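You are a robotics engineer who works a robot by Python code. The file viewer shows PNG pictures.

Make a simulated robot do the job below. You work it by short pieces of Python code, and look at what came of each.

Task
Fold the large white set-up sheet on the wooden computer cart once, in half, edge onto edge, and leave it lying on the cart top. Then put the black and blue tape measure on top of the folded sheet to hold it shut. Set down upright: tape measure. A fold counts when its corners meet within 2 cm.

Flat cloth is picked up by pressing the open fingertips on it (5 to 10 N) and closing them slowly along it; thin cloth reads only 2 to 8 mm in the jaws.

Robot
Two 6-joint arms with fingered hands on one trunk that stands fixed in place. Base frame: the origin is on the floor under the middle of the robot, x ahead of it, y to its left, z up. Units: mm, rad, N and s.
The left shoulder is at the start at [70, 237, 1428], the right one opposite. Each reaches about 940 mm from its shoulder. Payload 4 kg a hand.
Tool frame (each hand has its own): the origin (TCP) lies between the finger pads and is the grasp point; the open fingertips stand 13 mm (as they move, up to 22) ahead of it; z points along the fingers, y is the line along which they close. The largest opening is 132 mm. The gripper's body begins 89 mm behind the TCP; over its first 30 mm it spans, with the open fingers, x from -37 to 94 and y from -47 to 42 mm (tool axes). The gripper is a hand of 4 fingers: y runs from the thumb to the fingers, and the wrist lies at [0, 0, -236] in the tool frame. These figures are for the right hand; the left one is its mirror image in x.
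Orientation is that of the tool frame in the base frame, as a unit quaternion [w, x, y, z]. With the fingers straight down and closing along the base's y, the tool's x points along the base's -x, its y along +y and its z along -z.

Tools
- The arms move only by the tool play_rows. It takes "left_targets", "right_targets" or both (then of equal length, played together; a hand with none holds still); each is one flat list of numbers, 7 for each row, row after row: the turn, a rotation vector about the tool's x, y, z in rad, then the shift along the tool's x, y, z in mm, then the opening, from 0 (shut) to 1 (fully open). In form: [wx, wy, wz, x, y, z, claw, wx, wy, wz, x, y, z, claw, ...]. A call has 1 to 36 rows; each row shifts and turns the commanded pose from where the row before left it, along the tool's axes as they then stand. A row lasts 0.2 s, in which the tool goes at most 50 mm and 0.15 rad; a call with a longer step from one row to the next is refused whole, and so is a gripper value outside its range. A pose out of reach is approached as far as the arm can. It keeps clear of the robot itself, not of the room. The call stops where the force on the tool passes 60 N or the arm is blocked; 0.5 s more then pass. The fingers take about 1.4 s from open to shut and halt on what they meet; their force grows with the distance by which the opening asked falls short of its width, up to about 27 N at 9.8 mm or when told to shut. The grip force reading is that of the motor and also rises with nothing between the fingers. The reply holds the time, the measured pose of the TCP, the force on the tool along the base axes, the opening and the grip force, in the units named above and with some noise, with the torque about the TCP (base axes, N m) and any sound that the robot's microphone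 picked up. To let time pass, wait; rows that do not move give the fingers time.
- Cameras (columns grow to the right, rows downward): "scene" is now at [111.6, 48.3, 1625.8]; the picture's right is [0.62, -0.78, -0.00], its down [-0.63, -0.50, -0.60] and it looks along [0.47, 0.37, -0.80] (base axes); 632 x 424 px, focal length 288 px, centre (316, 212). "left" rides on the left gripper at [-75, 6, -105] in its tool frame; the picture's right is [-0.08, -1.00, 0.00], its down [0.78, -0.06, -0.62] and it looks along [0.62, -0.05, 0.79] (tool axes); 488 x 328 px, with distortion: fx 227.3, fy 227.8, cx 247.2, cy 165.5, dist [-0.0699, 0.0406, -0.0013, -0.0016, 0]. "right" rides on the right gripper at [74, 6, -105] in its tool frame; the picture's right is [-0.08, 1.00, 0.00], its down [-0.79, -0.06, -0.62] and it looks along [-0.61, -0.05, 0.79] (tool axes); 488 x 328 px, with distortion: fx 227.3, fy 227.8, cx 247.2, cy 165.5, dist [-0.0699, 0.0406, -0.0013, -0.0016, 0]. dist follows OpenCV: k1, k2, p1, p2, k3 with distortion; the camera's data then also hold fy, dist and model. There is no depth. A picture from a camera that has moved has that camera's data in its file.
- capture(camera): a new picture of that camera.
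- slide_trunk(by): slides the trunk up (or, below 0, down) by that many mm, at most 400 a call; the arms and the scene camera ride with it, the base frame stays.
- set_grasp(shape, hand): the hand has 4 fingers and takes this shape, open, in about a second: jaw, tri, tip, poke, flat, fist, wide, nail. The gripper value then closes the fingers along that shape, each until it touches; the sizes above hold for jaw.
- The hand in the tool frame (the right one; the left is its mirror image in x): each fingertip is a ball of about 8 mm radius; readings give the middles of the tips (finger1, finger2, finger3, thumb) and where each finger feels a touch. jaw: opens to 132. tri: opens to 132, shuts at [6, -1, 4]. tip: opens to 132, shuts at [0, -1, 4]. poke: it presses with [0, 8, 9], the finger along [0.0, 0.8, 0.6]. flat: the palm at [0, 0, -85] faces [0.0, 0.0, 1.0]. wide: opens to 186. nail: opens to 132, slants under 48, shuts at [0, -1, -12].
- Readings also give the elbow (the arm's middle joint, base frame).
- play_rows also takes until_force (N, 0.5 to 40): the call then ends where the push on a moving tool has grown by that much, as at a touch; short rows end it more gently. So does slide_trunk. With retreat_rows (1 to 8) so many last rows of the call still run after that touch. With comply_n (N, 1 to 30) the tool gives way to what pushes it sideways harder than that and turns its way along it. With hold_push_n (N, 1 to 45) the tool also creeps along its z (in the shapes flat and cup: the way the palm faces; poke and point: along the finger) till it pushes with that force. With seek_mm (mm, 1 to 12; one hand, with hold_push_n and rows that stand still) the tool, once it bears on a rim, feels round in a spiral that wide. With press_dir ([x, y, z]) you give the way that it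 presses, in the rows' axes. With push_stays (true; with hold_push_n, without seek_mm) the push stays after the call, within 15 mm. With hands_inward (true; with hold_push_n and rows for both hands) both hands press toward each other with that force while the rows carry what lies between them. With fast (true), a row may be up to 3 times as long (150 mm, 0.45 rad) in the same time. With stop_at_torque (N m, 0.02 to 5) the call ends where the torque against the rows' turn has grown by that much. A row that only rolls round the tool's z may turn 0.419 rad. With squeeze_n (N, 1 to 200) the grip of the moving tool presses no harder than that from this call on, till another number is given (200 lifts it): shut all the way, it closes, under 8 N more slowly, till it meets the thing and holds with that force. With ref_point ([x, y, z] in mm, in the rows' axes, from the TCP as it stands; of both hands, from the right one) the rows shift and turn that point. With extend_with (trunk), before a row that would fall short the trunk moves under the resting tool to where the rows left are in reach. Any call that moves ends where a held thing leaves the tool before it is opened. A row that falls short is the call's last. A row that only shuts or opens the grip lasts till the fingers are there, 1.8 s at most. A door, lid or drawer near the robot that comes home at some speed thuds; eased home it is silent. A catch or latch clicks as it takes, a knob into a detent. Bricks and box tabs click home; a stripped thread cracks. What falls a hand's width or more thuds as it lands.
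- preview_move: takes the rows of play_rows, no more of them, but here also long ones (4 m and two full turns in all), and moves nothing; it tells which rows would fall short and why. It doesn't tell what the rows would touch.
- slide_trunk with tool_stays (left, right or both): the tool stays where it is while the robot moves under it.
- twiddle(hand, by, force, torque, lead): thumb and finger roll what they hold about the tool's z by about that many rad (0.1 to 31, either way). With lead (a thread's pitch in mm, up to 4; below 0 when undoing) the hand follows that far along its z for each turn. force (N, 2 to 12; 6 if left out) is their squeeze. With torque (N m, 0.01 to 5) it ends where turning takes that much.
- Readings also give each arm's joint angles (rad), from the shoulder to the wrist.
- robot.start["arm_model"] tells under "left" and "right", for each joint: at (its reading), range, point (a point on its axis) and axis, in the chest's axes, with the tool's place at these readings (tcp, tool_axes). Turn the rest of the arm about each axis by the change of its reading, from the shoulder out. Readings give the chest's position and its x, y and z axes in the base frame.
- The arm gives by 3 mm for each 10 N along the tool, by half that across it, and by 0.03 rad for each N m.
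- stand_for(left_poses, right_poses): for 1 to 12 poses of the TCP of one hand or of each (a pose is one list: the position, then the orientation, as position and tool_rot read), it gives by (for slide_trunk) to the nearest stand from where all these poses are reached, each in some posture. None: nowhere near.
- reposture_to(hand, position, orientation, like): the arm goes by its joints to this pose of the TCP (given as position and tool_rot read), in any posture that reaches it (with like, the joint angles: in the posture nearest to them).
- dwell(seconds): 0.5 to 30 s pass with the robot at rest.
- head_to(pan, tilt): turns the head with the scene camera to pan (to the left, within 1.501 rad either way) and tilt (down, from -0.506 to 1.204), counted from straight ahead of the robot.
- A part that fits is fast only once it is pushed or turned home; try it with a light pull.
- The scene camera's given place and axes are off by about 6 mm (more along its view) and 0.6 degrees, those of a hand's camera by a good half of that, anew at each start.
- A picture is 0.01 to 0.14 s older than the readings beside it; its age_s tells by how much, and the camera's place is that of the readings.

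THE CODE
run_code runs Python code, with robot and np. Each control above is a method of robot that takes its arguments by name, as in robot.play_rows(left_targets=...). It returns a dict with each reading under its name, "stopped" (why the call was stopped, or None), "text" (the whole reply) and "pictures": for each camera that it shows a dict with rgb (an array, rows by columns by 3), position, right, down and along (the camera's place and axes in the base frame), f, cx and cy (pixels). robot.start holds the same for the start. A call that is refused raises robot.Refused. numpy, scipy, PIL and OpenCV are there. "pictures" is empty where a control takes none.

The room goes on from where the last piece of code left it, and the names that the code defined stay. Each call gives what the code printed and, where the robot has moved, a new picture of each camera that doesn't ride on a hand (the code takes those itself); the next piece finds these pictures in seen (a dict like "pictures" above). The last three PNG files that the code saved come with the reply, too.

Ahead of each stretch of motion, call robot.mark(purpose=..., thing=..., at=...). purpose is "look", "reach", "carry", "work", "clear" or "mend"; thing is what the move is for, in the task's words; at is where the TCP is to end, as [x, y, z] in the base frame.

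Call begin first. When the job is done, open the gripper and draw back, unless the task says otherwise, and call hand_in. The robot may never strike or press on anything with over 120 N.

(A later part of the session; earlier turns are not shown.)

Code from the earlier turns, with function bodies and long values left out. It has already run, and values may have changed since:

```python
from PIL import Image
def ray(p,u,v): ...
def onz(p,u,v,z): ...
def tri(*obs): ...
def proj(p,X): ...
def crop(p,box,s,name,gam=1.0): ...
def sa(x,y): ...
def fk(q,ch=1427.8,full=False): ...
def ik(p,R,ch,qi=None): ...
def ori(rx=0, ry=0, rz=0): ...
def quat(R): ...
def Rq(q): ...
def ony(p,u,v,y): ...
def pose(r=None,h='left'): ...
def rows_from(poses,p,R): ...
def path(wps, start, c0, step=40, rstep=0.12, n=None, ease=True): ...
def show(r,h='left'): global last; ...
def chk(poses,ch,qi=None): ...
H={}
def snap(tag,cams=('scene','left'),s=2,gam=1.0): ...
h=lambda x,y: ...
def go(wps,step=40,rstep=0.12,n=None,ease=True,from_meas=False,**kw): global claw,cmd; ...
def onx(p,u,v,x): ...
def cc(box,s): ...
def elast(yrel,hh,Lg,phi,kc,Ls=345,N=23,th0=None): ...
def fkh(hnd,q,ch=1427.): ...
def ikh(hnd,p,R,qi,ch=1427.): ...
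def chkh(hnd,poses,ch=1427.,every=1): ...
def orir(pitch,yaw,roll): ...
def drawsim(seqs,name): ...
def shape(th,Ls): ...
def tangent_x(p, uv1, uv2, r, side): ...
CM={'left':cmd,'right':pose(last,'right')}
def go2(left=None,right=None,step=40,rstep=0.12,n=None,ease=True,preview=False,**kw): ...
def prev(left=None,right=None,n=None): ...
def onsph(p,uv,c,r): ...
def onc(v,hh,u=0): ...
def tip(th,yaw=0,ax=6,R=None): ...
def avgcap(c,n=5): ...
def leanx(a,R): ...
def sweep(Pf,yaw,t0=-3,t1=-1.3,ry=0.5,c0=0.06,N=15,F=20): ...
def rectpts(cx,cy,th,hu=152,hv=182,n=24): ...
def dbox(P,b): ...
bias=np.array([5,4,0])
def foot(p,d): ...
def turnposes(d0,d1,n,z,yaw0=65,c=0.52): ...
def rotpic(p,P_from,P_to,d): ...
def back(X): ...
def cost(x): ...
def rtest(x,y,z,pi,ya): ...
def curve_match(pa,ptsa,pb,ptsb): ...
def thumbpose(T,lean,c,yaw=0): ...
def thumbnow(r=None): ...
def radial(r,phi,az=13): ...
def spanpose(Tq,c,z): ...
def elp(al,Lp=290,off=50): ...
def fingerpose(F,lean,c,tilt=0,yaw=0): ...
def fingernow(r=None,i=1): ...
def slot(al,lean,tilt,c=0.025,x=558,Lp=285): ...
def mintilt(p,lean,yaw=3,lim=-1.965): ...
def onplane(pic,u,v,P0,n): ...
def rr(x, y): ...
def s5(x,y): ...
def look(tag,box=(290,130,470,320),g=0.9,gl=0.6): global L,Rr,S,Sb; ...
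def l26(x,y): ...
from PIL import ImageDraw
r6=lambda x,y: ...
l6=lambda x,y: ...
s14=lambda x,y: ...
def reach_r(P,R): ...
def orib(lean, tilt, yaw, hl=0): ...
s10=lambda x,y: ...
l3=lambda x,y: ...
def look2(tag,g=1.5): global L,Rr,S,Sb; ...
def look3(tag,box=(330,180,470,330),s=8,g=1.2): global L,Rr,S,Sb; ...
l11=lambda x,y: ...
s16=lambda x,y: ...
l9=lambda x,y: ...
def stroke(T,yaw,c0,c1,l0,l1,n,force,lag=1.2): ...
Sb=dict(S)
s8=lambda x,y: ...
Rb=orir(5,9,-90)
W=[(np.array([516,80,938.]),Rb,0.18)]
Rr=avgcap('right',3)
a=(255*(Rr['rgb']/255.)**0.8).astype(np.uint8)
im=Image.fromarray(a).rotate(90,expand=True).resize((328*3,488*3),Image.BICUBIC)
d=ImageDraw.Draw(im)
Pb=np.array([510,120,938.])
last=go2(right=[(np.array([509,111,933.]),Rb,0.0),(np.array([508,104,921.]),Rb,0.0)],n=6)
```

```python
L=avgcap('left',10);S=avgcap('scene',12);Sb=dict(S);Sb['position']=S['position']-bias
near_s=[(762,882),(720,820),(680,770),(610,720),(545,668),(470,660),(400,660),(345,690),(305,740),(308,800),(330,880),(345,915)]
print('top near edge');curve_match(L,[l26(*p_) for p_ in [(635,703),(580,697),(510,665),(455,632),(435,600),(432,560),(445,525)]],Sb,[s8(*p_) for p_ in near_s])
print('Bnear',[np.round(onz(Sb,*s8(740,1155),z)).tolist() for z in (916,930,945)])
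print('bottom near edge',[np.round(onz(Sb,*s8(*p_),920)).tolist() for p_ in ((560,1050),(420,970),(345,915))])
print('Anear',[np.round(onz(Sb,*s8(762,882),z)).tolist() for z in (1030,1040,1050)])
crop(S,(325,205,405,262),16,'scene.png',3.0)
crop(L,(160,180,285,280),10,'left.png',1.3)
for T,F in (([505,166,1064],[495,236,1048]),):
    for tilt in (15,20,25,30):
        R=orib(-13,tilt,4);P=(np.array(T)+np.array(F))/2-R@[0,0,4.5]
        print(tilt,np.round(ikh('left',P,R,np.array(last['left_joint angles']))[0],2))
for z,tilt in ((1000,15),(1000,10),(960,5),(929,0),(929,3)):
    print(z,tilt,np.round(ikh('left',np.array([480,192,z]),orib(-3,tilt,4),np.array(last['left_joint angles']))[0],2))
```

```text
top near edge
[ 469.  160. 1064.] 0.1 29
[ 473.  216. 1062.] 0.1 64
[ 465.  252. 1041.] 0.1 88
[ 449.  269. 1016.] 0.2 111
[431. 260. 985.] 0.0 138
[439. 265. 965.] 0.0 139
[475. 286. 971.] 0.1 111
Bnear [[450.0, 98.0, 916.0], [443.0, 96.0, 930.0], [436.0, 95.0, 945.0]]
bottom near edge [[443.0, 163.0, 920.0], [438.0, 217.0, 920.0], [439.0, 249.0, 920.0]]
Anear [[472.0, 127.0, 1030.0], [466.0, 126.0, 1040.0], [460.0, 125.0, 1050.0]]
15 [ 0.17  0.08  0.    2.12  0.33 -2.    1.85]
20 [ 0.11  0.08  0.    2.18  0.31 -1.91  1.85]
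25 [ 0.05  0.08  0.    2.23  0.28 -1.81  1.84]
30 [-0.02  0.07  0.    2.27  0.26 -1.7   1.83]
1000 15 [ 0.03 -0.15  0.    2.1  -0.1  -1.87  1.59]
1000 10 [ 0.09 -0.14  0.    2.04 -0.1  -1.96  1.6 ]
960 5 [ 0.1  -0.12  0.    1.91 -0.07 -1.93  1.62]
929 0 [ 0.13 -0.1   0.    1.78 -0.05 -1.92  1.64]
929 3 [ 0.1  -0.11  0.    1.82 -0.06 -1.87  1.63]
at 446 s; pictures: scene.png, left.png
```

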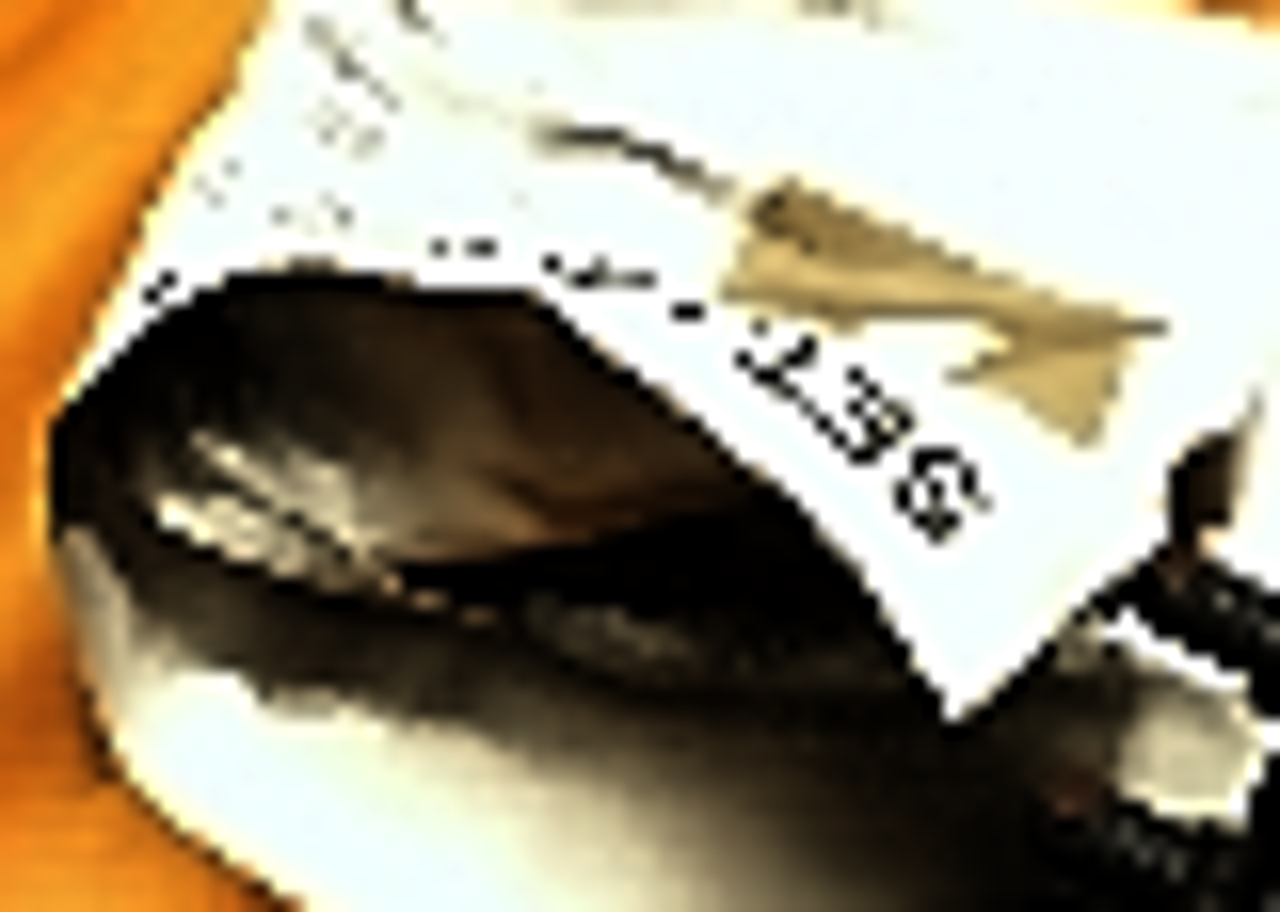

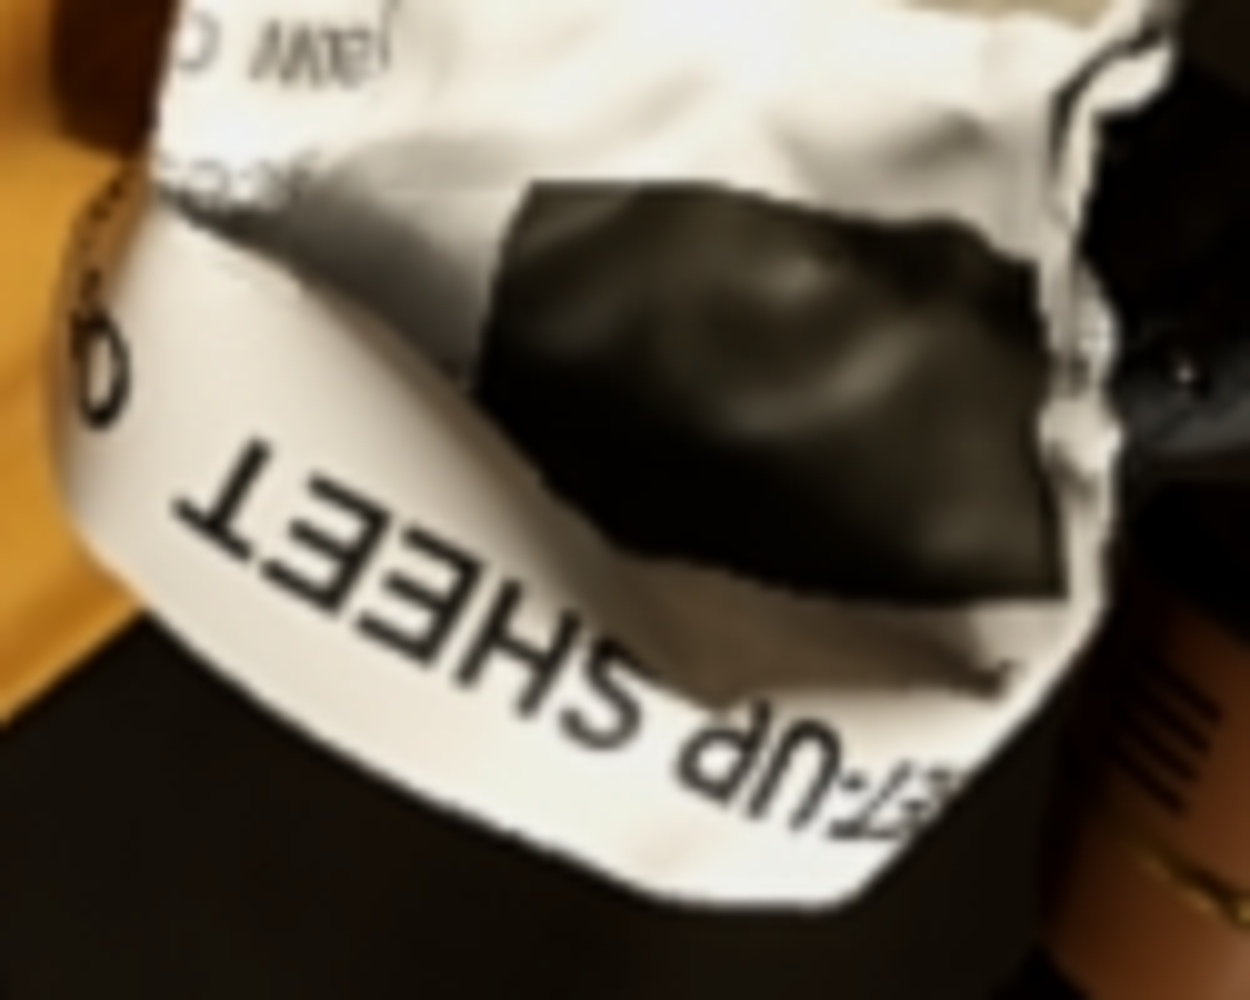

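```python
def twopt(T,F,tilt):
    T=np.array(T,float);F=np.array(F,float);d=F-T;n=np.linalg.norm(d);y=d/n
    z0=np.array([np.sin(np.radians(tilt)),0,-np.cos(np.radians(tilt))]);z=z0-y*(z0@y);z/=np.linalg.norm(z)
    R=np.c_[np.cross(y,z),y,z];c=(n-17.5)/132
    return ((T+F)/2-R@np.array([0,-0.75,4.5]),R,float(np.clip(c,0,1)))
W=[(np.array([560,305,1100.]),orib(-26,17,25),0.7),twopt([513,196,1090],[503,271,1053],19),twopt([509,188,1066],[498,263,1031],17),twopt([497,188,1012],[490,259,988],13)]
for w in W: print(np.round(w[0]),round(w[2],2),np.round(ikh('left',w[0],w[1],np.array(last['left_joint angles']))[0],2))
t=prev(left=W,n=14);print(t)
if 'every row' in t:
    robot.mark(purpose='work',thing='set-up sheet',at=[float(x) for x in W[-1][0]])
    last=go2(left=W[:3],n=11)
    last=go2(left=W[3:],n=8)
    print(np.round(thumbnow()),np.round(fingernow()))
    look3('c3_24',box=(290,140,440,300),g=1.0)
```

```text
[ 560.  305. 1100.] 0.7 [ 0.29  0.61  0.    1.85  1.05 -1.68  2.38]
[ 506.  236. 1075.] 0.51 [ 0.06  0.45  0.    2.16  0.78 -1.63  2.16]
[ 502.  228. 1052.] 0.5 [ 0.05  0.37  0.    2.13  0.7  -1.67  2.11]
[ 492.  225. 1004.] 0.44 [ 0.05  0.25  0.    2.04  0.54 -1.76  1.92]
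14 rows: every row is in reach
t 448.7 stopped None
  position [500.0, 227.3, 1048.0]
  tool_rot [0.165, -0.101, 0.961, -0.195]
  wrist_force [-0.4, 0.4, -0.1]
  wrist_torque [-0.02, 0.0, 0.01]
  finger_gap 67.2
  grip_force 0.0
  fingertips [[-23.0, 40.6, 5.4], [-0.4, 41.4, 4.3], [22.8, 41.0, 4.6], [0.7, -44.5, 4.4]]
  joint angles [0.045, 0.361, 0.0, 2.136, 0.691, -1.681, 2.096]
  chest [0.4, 1.1, 1425.3]
  > left joints allow a turn about the tool's z of: [5.061, -0.873]
t 451.1 stopped None
  position [490.4, 226.6, 999.0]
  tool_rot [0.121, -0.062, 0.979, -0.15]
  wrist_force [-0.7, 0.1, 0.8]
  wrist_torque [0.04, 0.0, 0.01]
  finger_gap 57.7
  grip_force 0.1
  fingertips [[-22.6, 37.1, 5.3], [0.5, 37.1, 4.9], [22.9, 36.4, 5.1], [-0.1, -38.7, 4.5]]
  joint angles [0.047, 0.239, 0.0, 2.042, 0.524, -1.766, 1.909]
  chest [0.4, 0.9, 1425.3]
  > left joints allow a turn about the tool's z of: [4.887, -1.047]
[ 495.  189. 1007.] [488. 260. 983.]
at 451 s; pictures: scene, scene.png, left.png, r_rot.png
```

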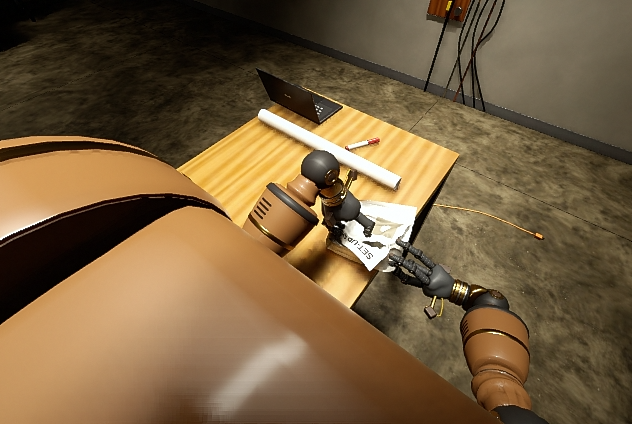

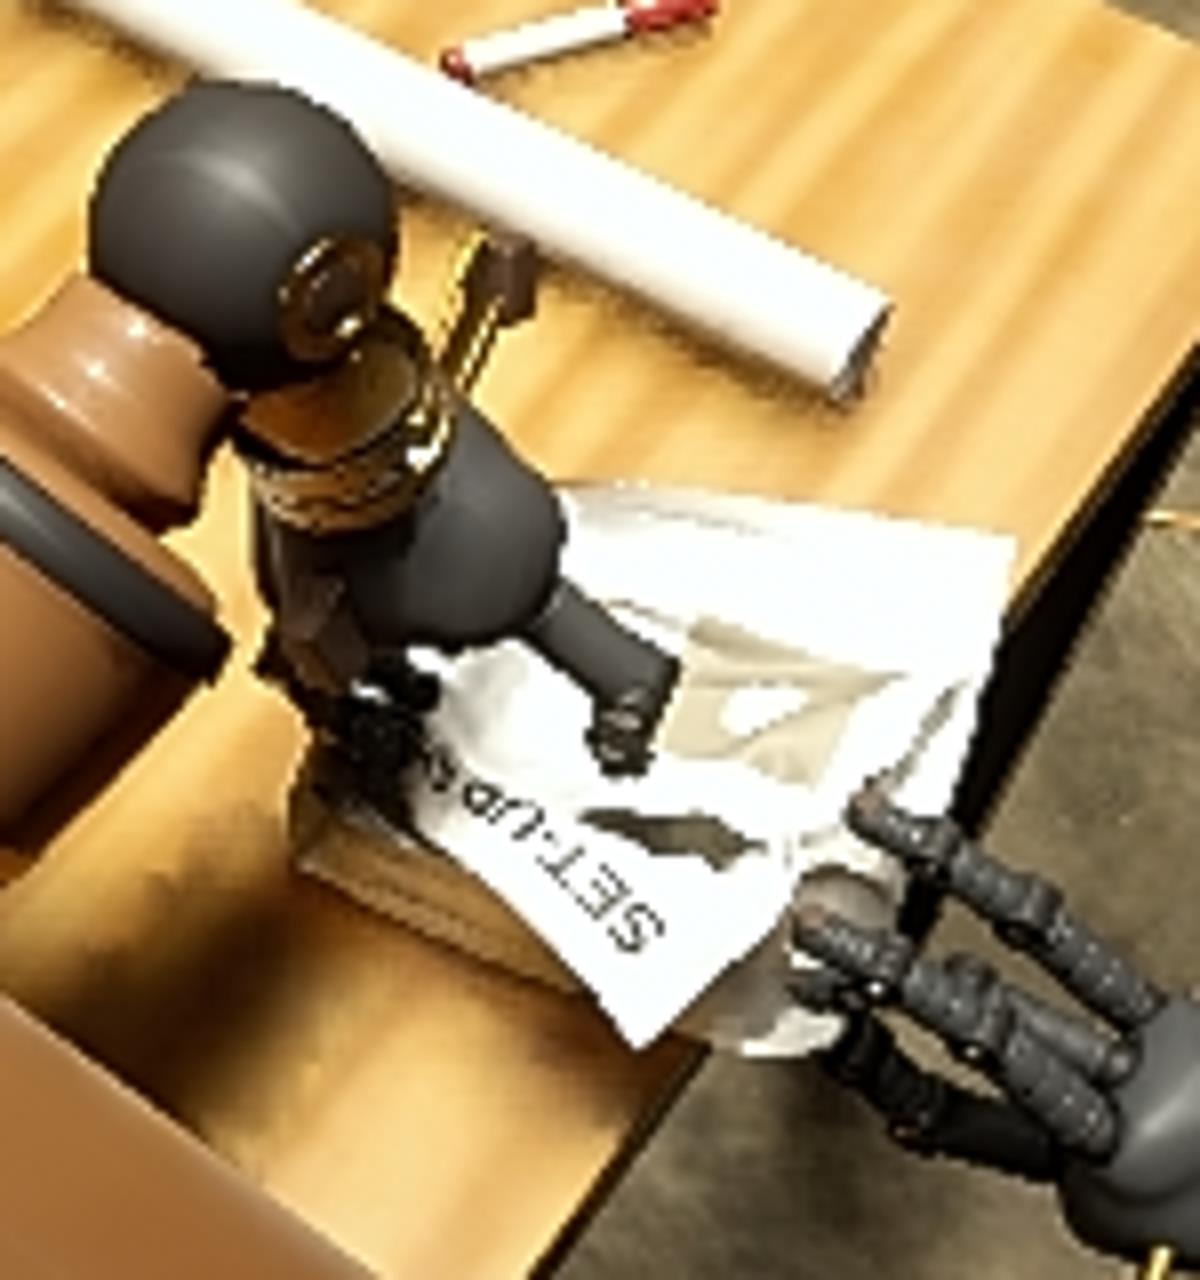

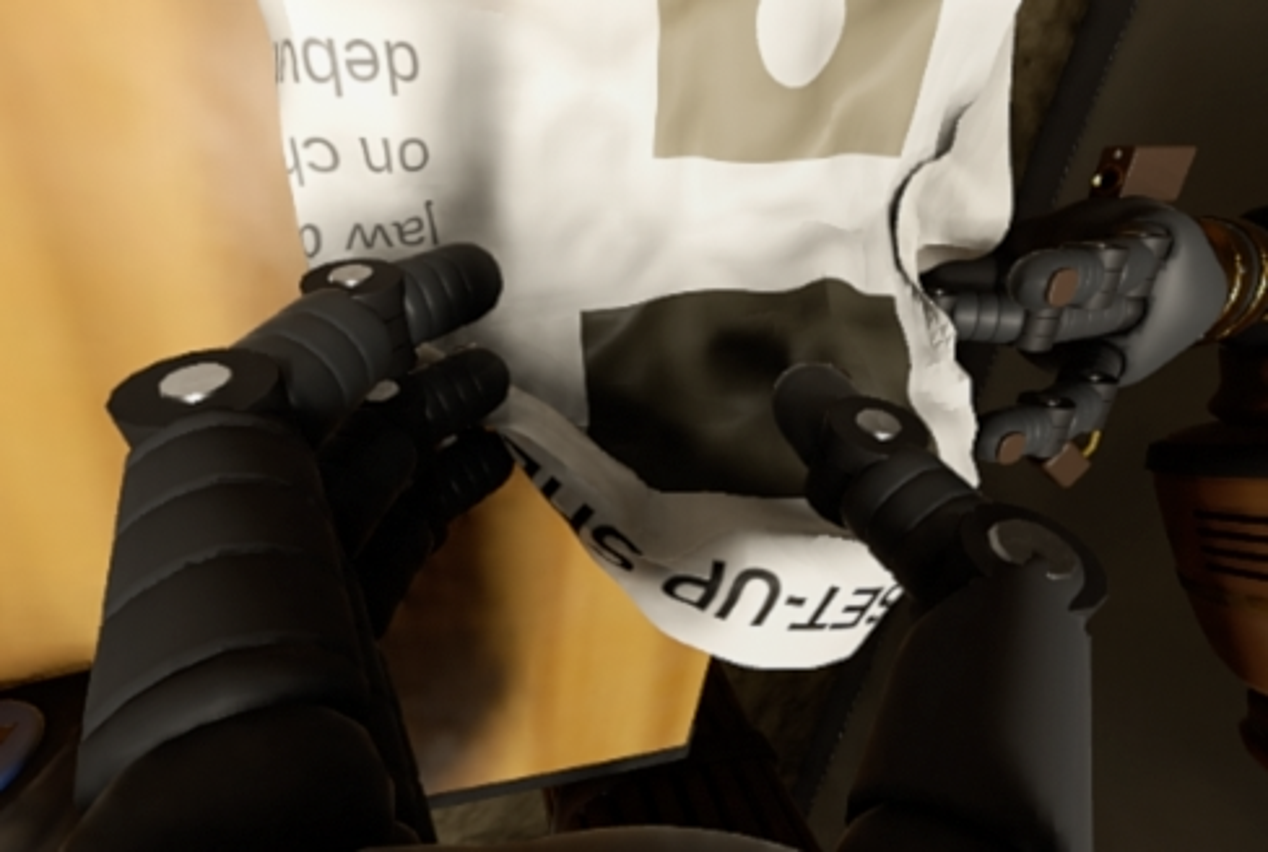

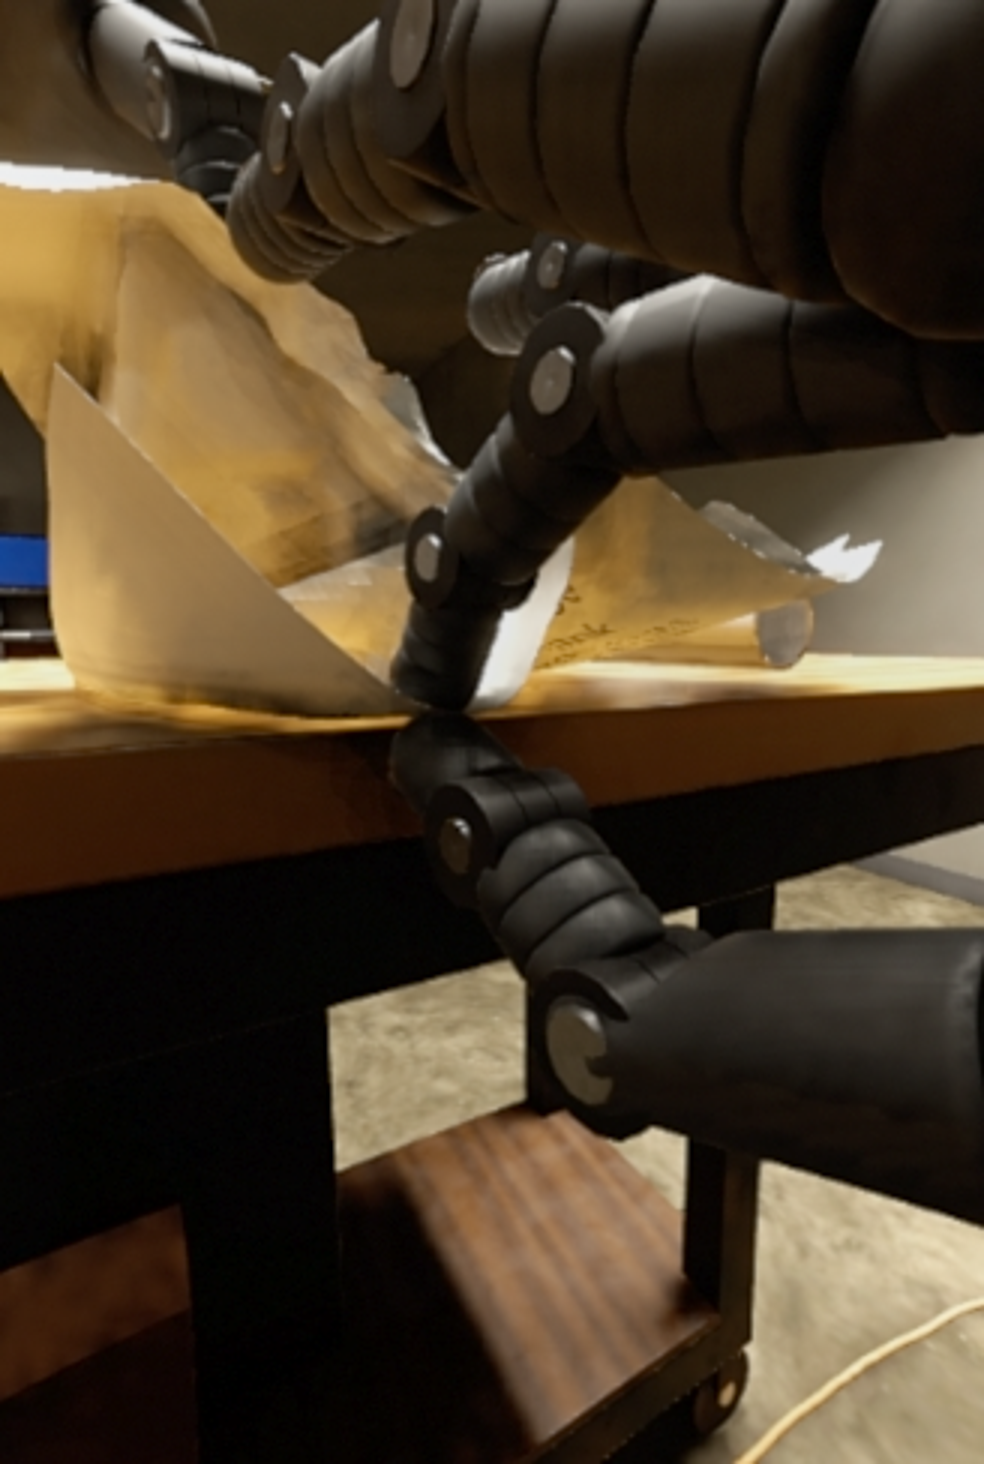

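```python
W=[(np.array([497,240,1055.]),orib(-25,18,10),0.5),(np.array([535,268,1095.]),orib(-20,22,35),0.35),(np.array([580,258,1040.]),orib(-6,12,68),0.18),(np.array([578,243,975.]),orib(0,3,76),0.15)]
for w in W: print(np.round(ikh('left',w[0],w[1],np.array(last['left_joint angles']))[0],2))
t=prev(left=W+[(np.array([578,243,928.]),ori(0,0,76),0.15)],n=18);print(t)
if 'every row' in t:
    robot.mark(purpose='reach',thing='set-up sheet',at=[578,243,930])
    last=go2(left=W,n=16)
    look3('c3_25',box=(290,140,440,300),g=1.0)
```

```text
[ 0.06  0.47  0.    2.09  0.87 -1.65  2.18]
[ 0.19  0.5   0.    2.07  0.81 -1.71  2.61]
[ 0.37  0.14  0.    1.78  0.26 -1.94  2.85]
[ 0.4   0.02  0.    1.56  0.02 -1.91  2.9 ]
18 rows: every row is in reach
t 454.9 stopped None
  position [576.6, 242.9, 969.1]
  tool_rot [0.021, -0.614, 0.789, -0.009]
  wrist_force [0.4, 0.5, 0.8]
  wrist_torque [0.02, -0.01, 0.01]
  finger_gap 19.2
  grip_force 0.1
  fingertips [[-23.0, 18.2, 4.7], [-0.3, 17.7, 5.4], [23.2, 18.1, 5.2], [0.0, -19.6, 3.7]]
  joint angles [0.394, 0.012, 0.0, 1.555, 0.0, -1.904, 2.889]
  chest [0.6, 0.9, 1425.3]
  > left joints allow a turn about the tool's z of: [5.76, 0.0]
at 455 s; pictures: scene, scene.png, left.png, r_rot.png
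```

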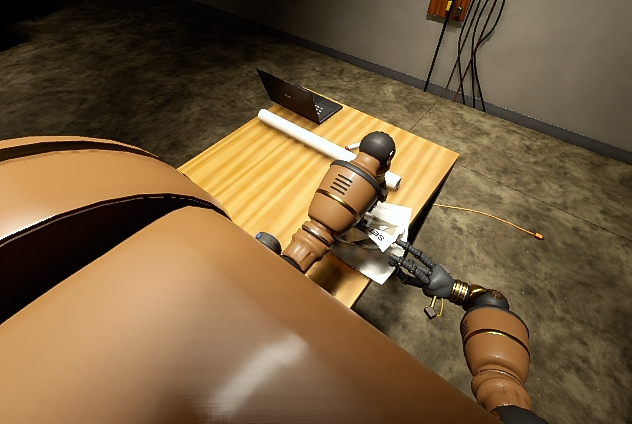

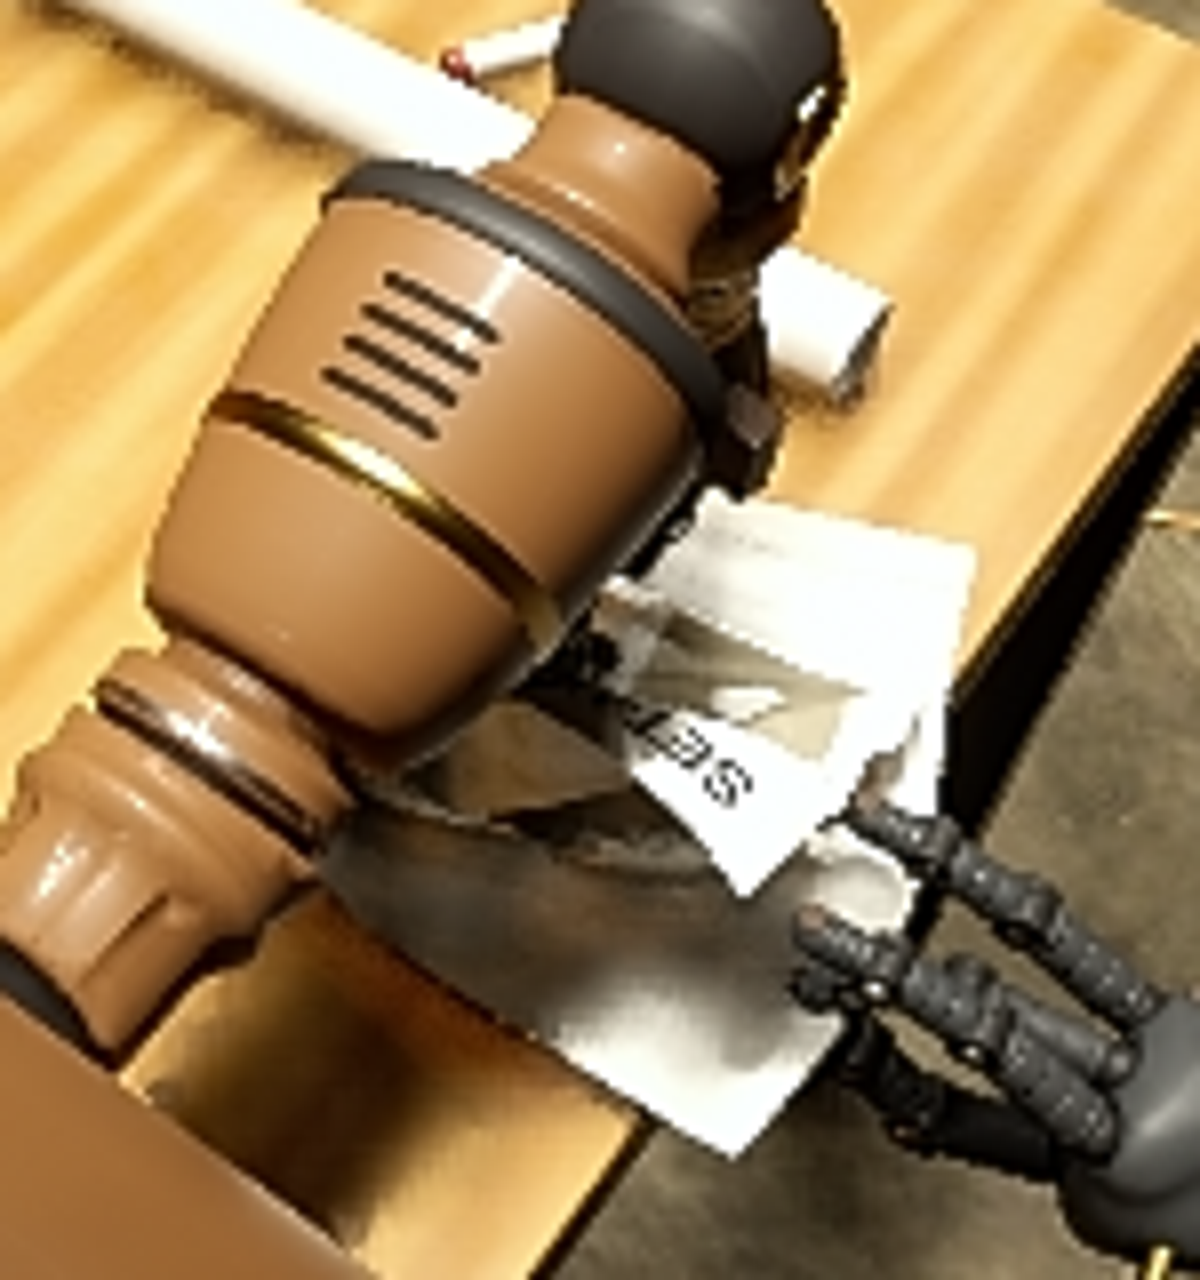

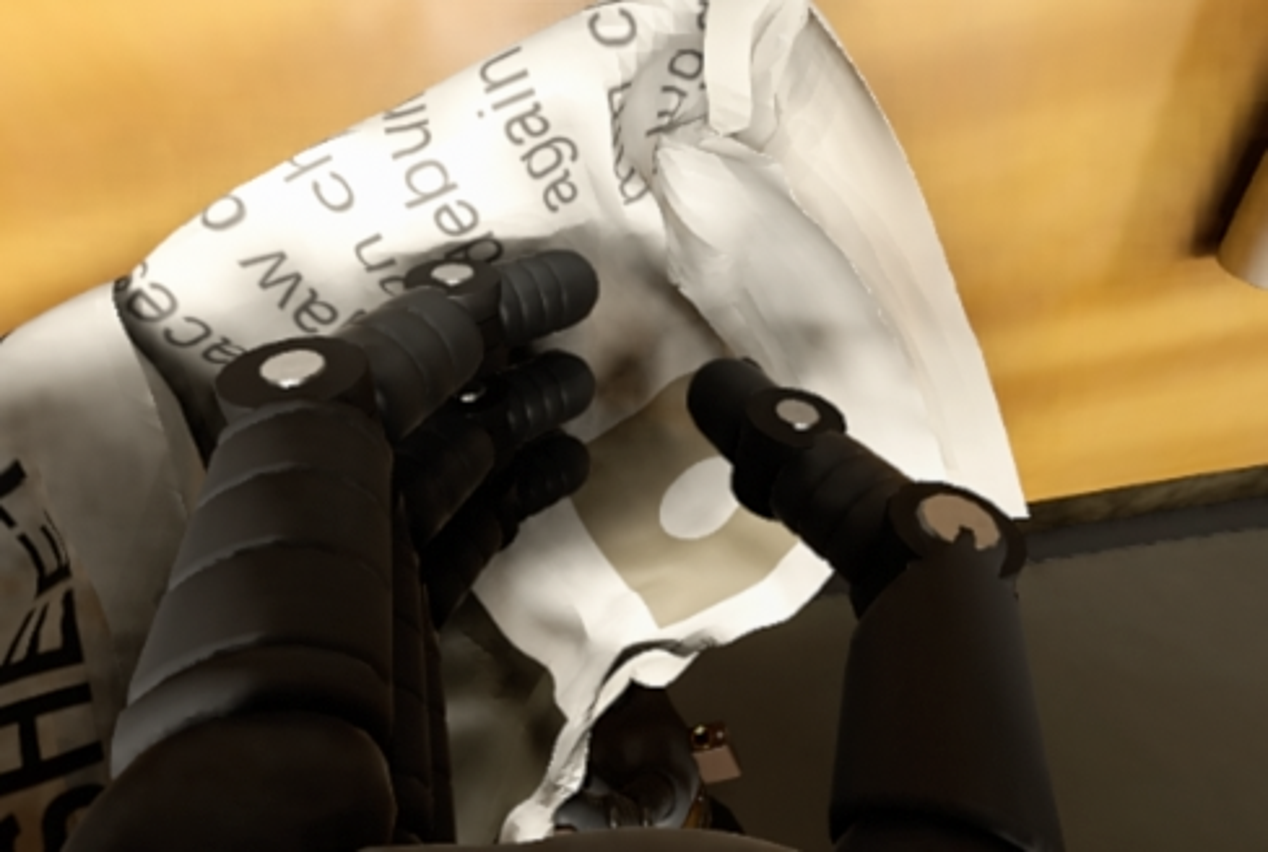

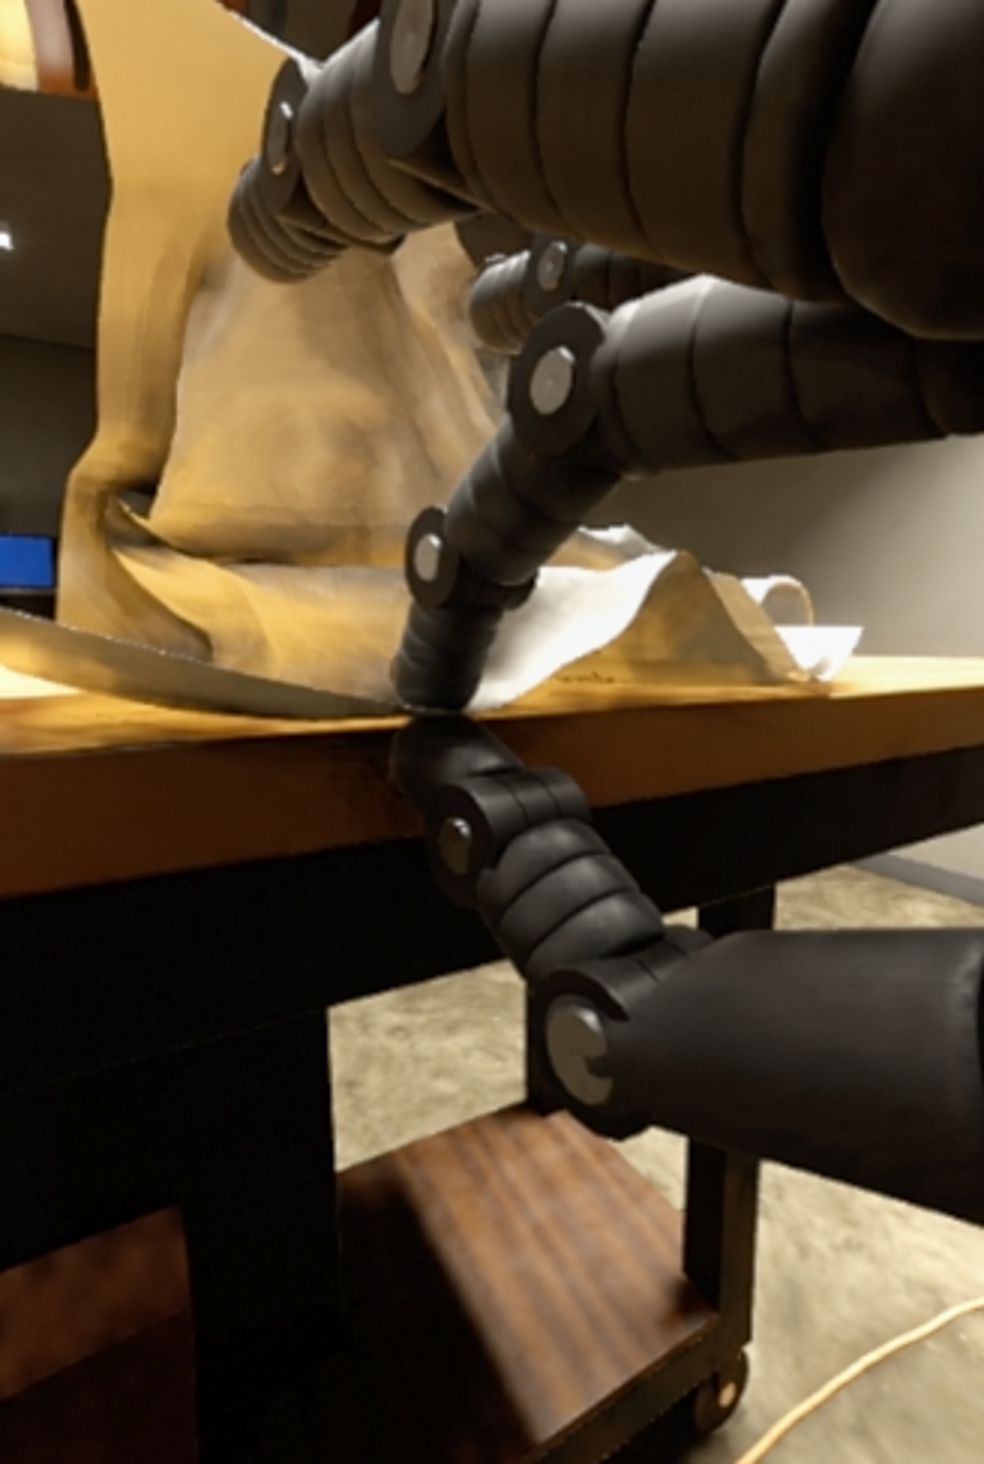

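```python
Rl=ori(0,0,76)
last=go2(left=[(np.array([580,239,940.]),Rl,0.15)],n=6)
last=go2(left=[(np.array([580,238,926.]),Rl,0.15)],n=4,ease=False,until_force=8)
CM['left']=pose(last,'left')
last=go2(left=[(*CM['left'],0.15)],n=3,ease=False,hold_push_n=12)
print(np.round(thumbnow()),np.round(fingernow()))
p,R=CM['right']
robot.mark(purpose='reach',thing='set-up sheet',at=[490,135,1030])
last=go2(right=[(p,R,0.15)],n=2,ease=False)
W=[(p+[6,-42,6],R,0.25),(np.array([515,55,1000.]),orir(0,20,-85),0.3)]
print(prev(right=W,n=8))
last=go2(right=W,n=9)
look3('c3_26',box=(290,140,440,300),g=1.0)
```

```text
t 456.6 stopped None
  position [579.6, 241.4, 934.9]
  tool_rot [0.002, -0.614, 0.79, 0.003]
  wrist_force [-0.6, 0.4, 2.7]
  wrist_torque [0.0, -0.01, -0.03]
  finger_gap 19.1
  grip_force 0.0
  fingertips [[-23.0, 18.2, 4.7], [-0.3, 17.7, 5.4], [23.2, 18.1, 5.2], [0.0, -18.6, 4.0]]
  joint angles [0.41, 0.005, 0.0, 1.433, -0.005, -1.843, 2.889]
  chest [0.2, 0.7, 1425.3]
  > left joints allow a turn about the tool's z of: [5.76, 0.0]
t 458.2 stopped stopped in row 4 (left hand): the force on the tool changed by as much as was asked; the commanded pose now lies on the row's line, as far along as the tool got
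  position [577.8, 240.6, 931.4]
  tool_rot [0.002, -0.613, 0.79, 0.004]
  wrist_force [0.7, 0.2, 3.8]
  wrist_torque [-0.01, -0.01, -0.01]
  finger_gap 19.6
  grip_force 0.1
  fingertips [[-23.0, 18.2, 4.7], [-0.3, 17.7, 5.4], [23.2, 18.1, 5.2], [0.1, -20.5, 3.3]]
  joint angles [0.407, 0.003, 0.0, 1.424, -0.005, -1.834, 2.89]
  chest [0.1, 0.7, 1425.2]
  > left joints allow a turn about the tool's z of: [5.76, 0.0]
  > stopped in row 4 (left hand): the force on the tool changed by as much as was asked; the commanded pose now lies on the row's line, as far along as the tool got
t 459.6 stopped None
  position [578.3, 239.6, 930.9]
  tool_rot [0.004, -0.614, 0.79, 0.002]
  wrist_force [-0.3, -0.4, 11.3]
  wrist_torque [0.03, -0.06, 0.03]
  finger_gap 21.7
  grip_force 0.1
  fingertips [[-23.0, 18.2, 4.7], [-0.3, 17.7, 5.4], [23.4, 17.9, 4.1], [0.0, -19.1, 2.8]]
  joint angles [0.407, 0.003, 0.0, 1.419, -0.005, -1.824, 2.89]
  chest [-0.9, 0.2, 1426.4]
  > left joints allow a turn about the tool's z of: [5.76, 0.0]
[597. 235. 928.] [561. 244. 925.]
t 461.7 stopped None
  position [507.6, 104.8, 921.8]
  tool_rot [-0.053, -0.057, 0.736, 0.672]
  wrist_force [-0.6, 0.1, 0.1]
  wrist_torque [-0.01, -0.03, -0.01]
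  finger_gap 20.2
  grip_force 0.0
  fingertips [[23.1, 102.1, -12.1], [-0.1, 18.5, 5.1], [-22.6, 102.5, -11.8], [-0.1, -18.6, 3.1]]
  joint angles [0.478, -0.166, 0.0, 0.597, 1.325, -1.532, -2.051]
  chest [-0.9, 0.2, 1426.4]
  > right joints allow a turn about the tool's z of: [5.061, -0.873]
8 rows: every row is in reach
t 464.1 stopped None
  position [513.7, 55.7, 999.6]
  tool_rot [-0.152, -0.094, 0.702, 0.689]
  wrist_force [0.3, -0.1, 0.2]
  wrist_torque [-0.04, -0.02, 0.01]
  finger_gap 38.0
  grip_force 0.0
  fingertips [[23.1, 102.1, -12.1], [-0.1, 27.4, 4.8], [-22.6, 102.5, -11.8], [-0.7, -29.4, 4.0]]
  joint angles [0.555, -0.11, 0.0, 0.682, 1.381, -1.815, -1.824]
  chest [-0.8, 0.1, 1426.3]
  > right joints allow a turn about the tool's z of: [4.712, -1.047]
at 464 s; pictures: scene, scene.png, left.png, r_rot.png
```

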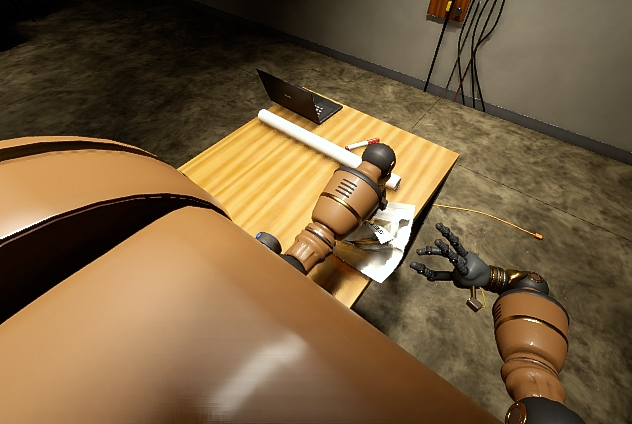

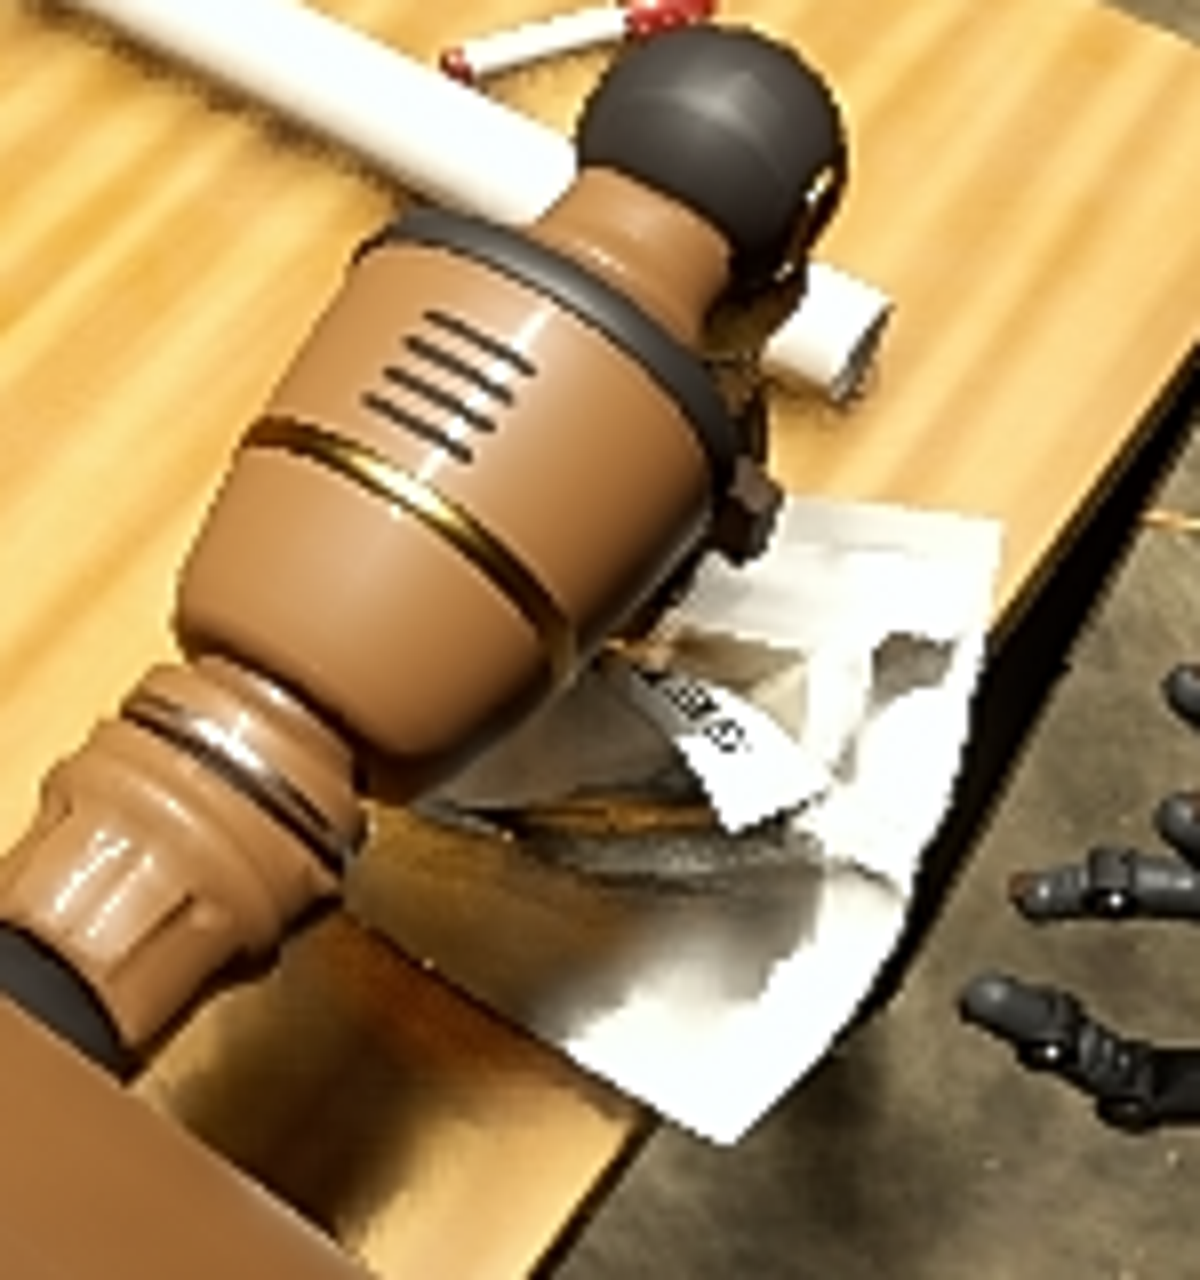

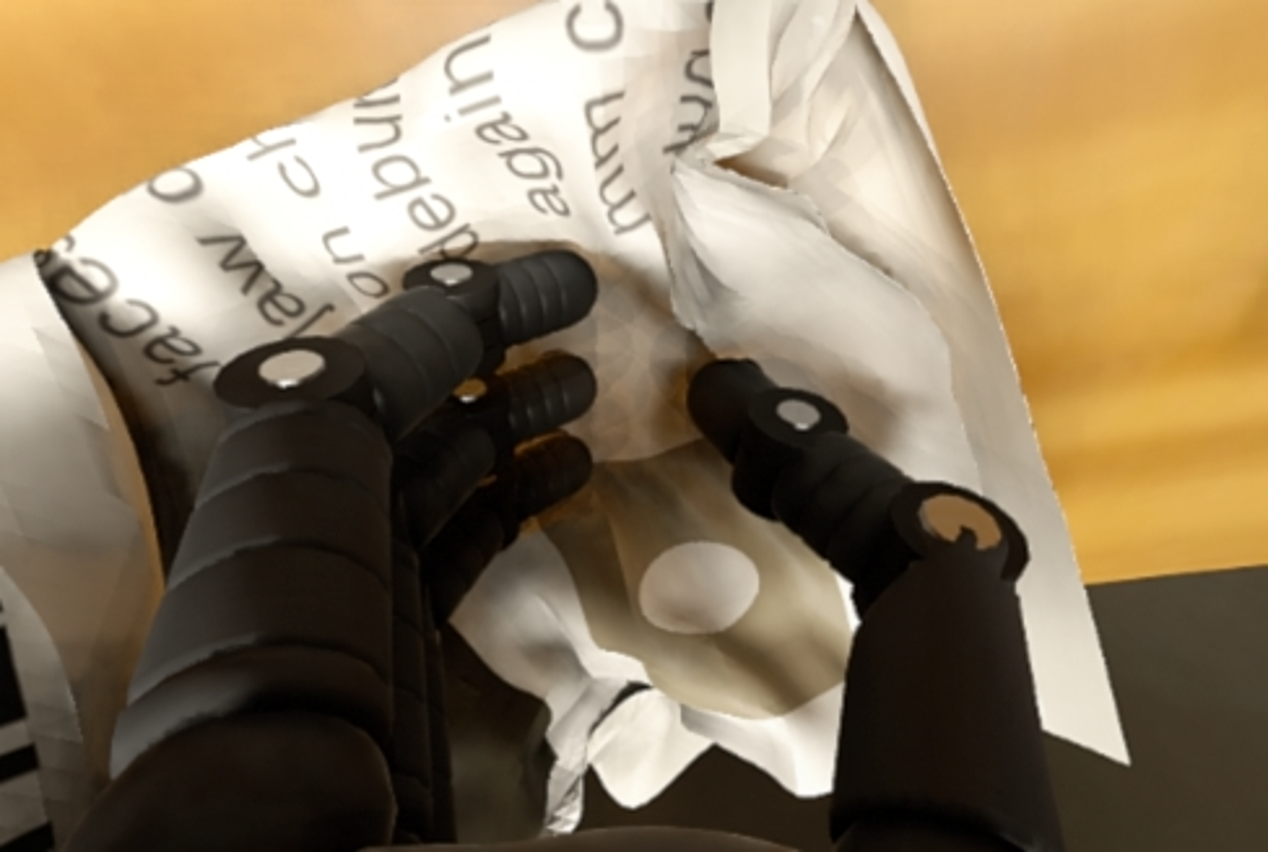

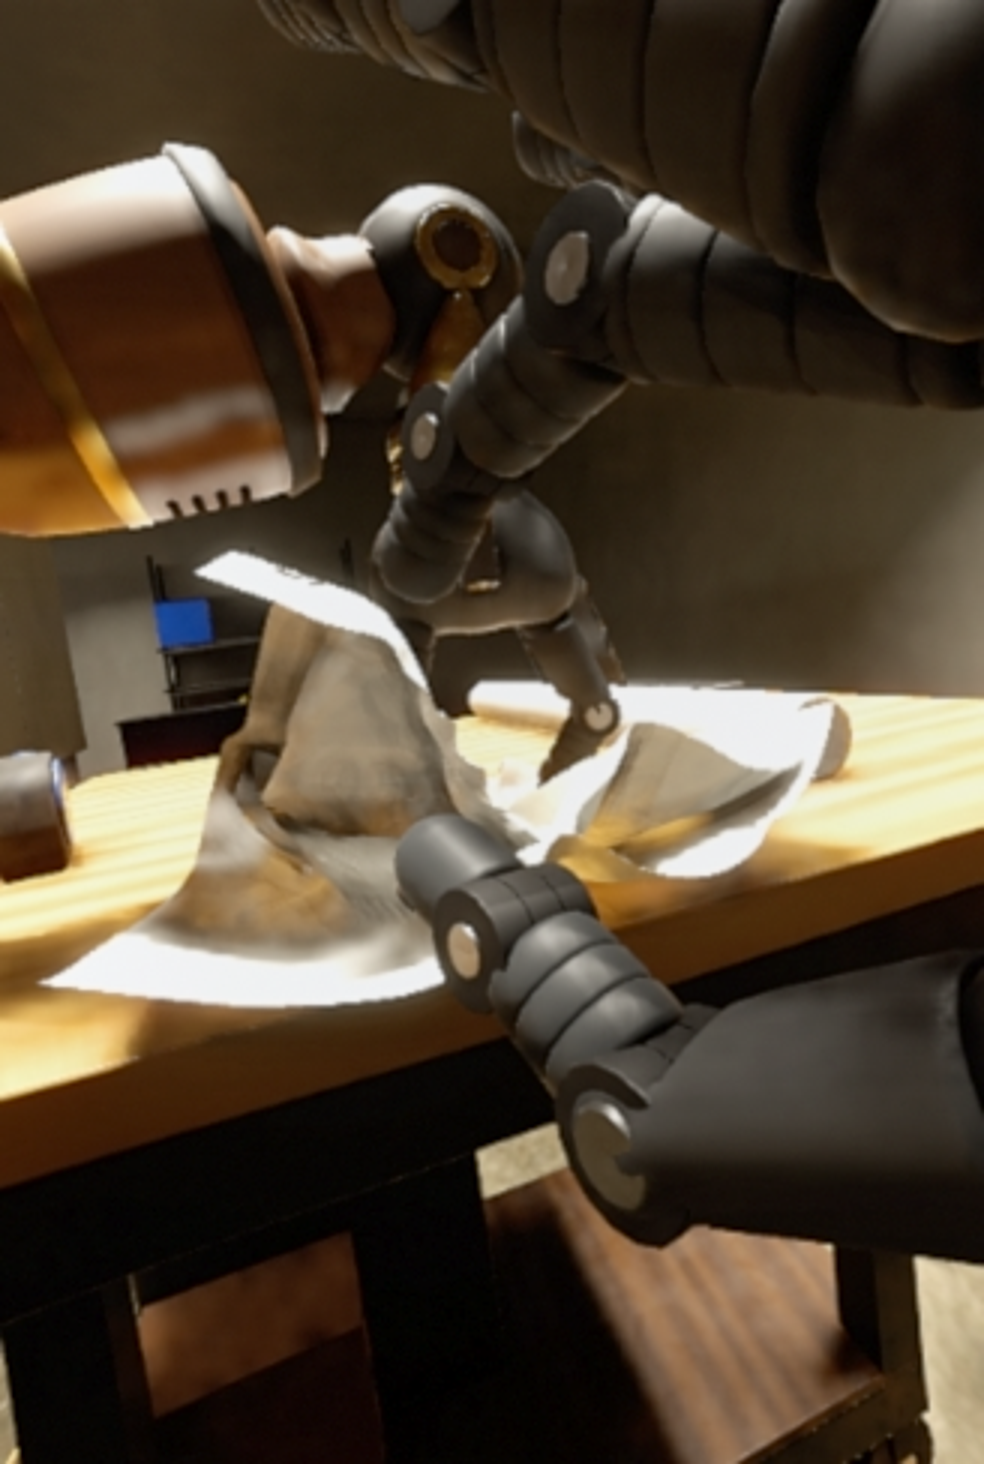

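```python
import inspect
look3('c4_0')
```

```text
at 464 s; pictures: scene.png, left.png, r_rot.png
```

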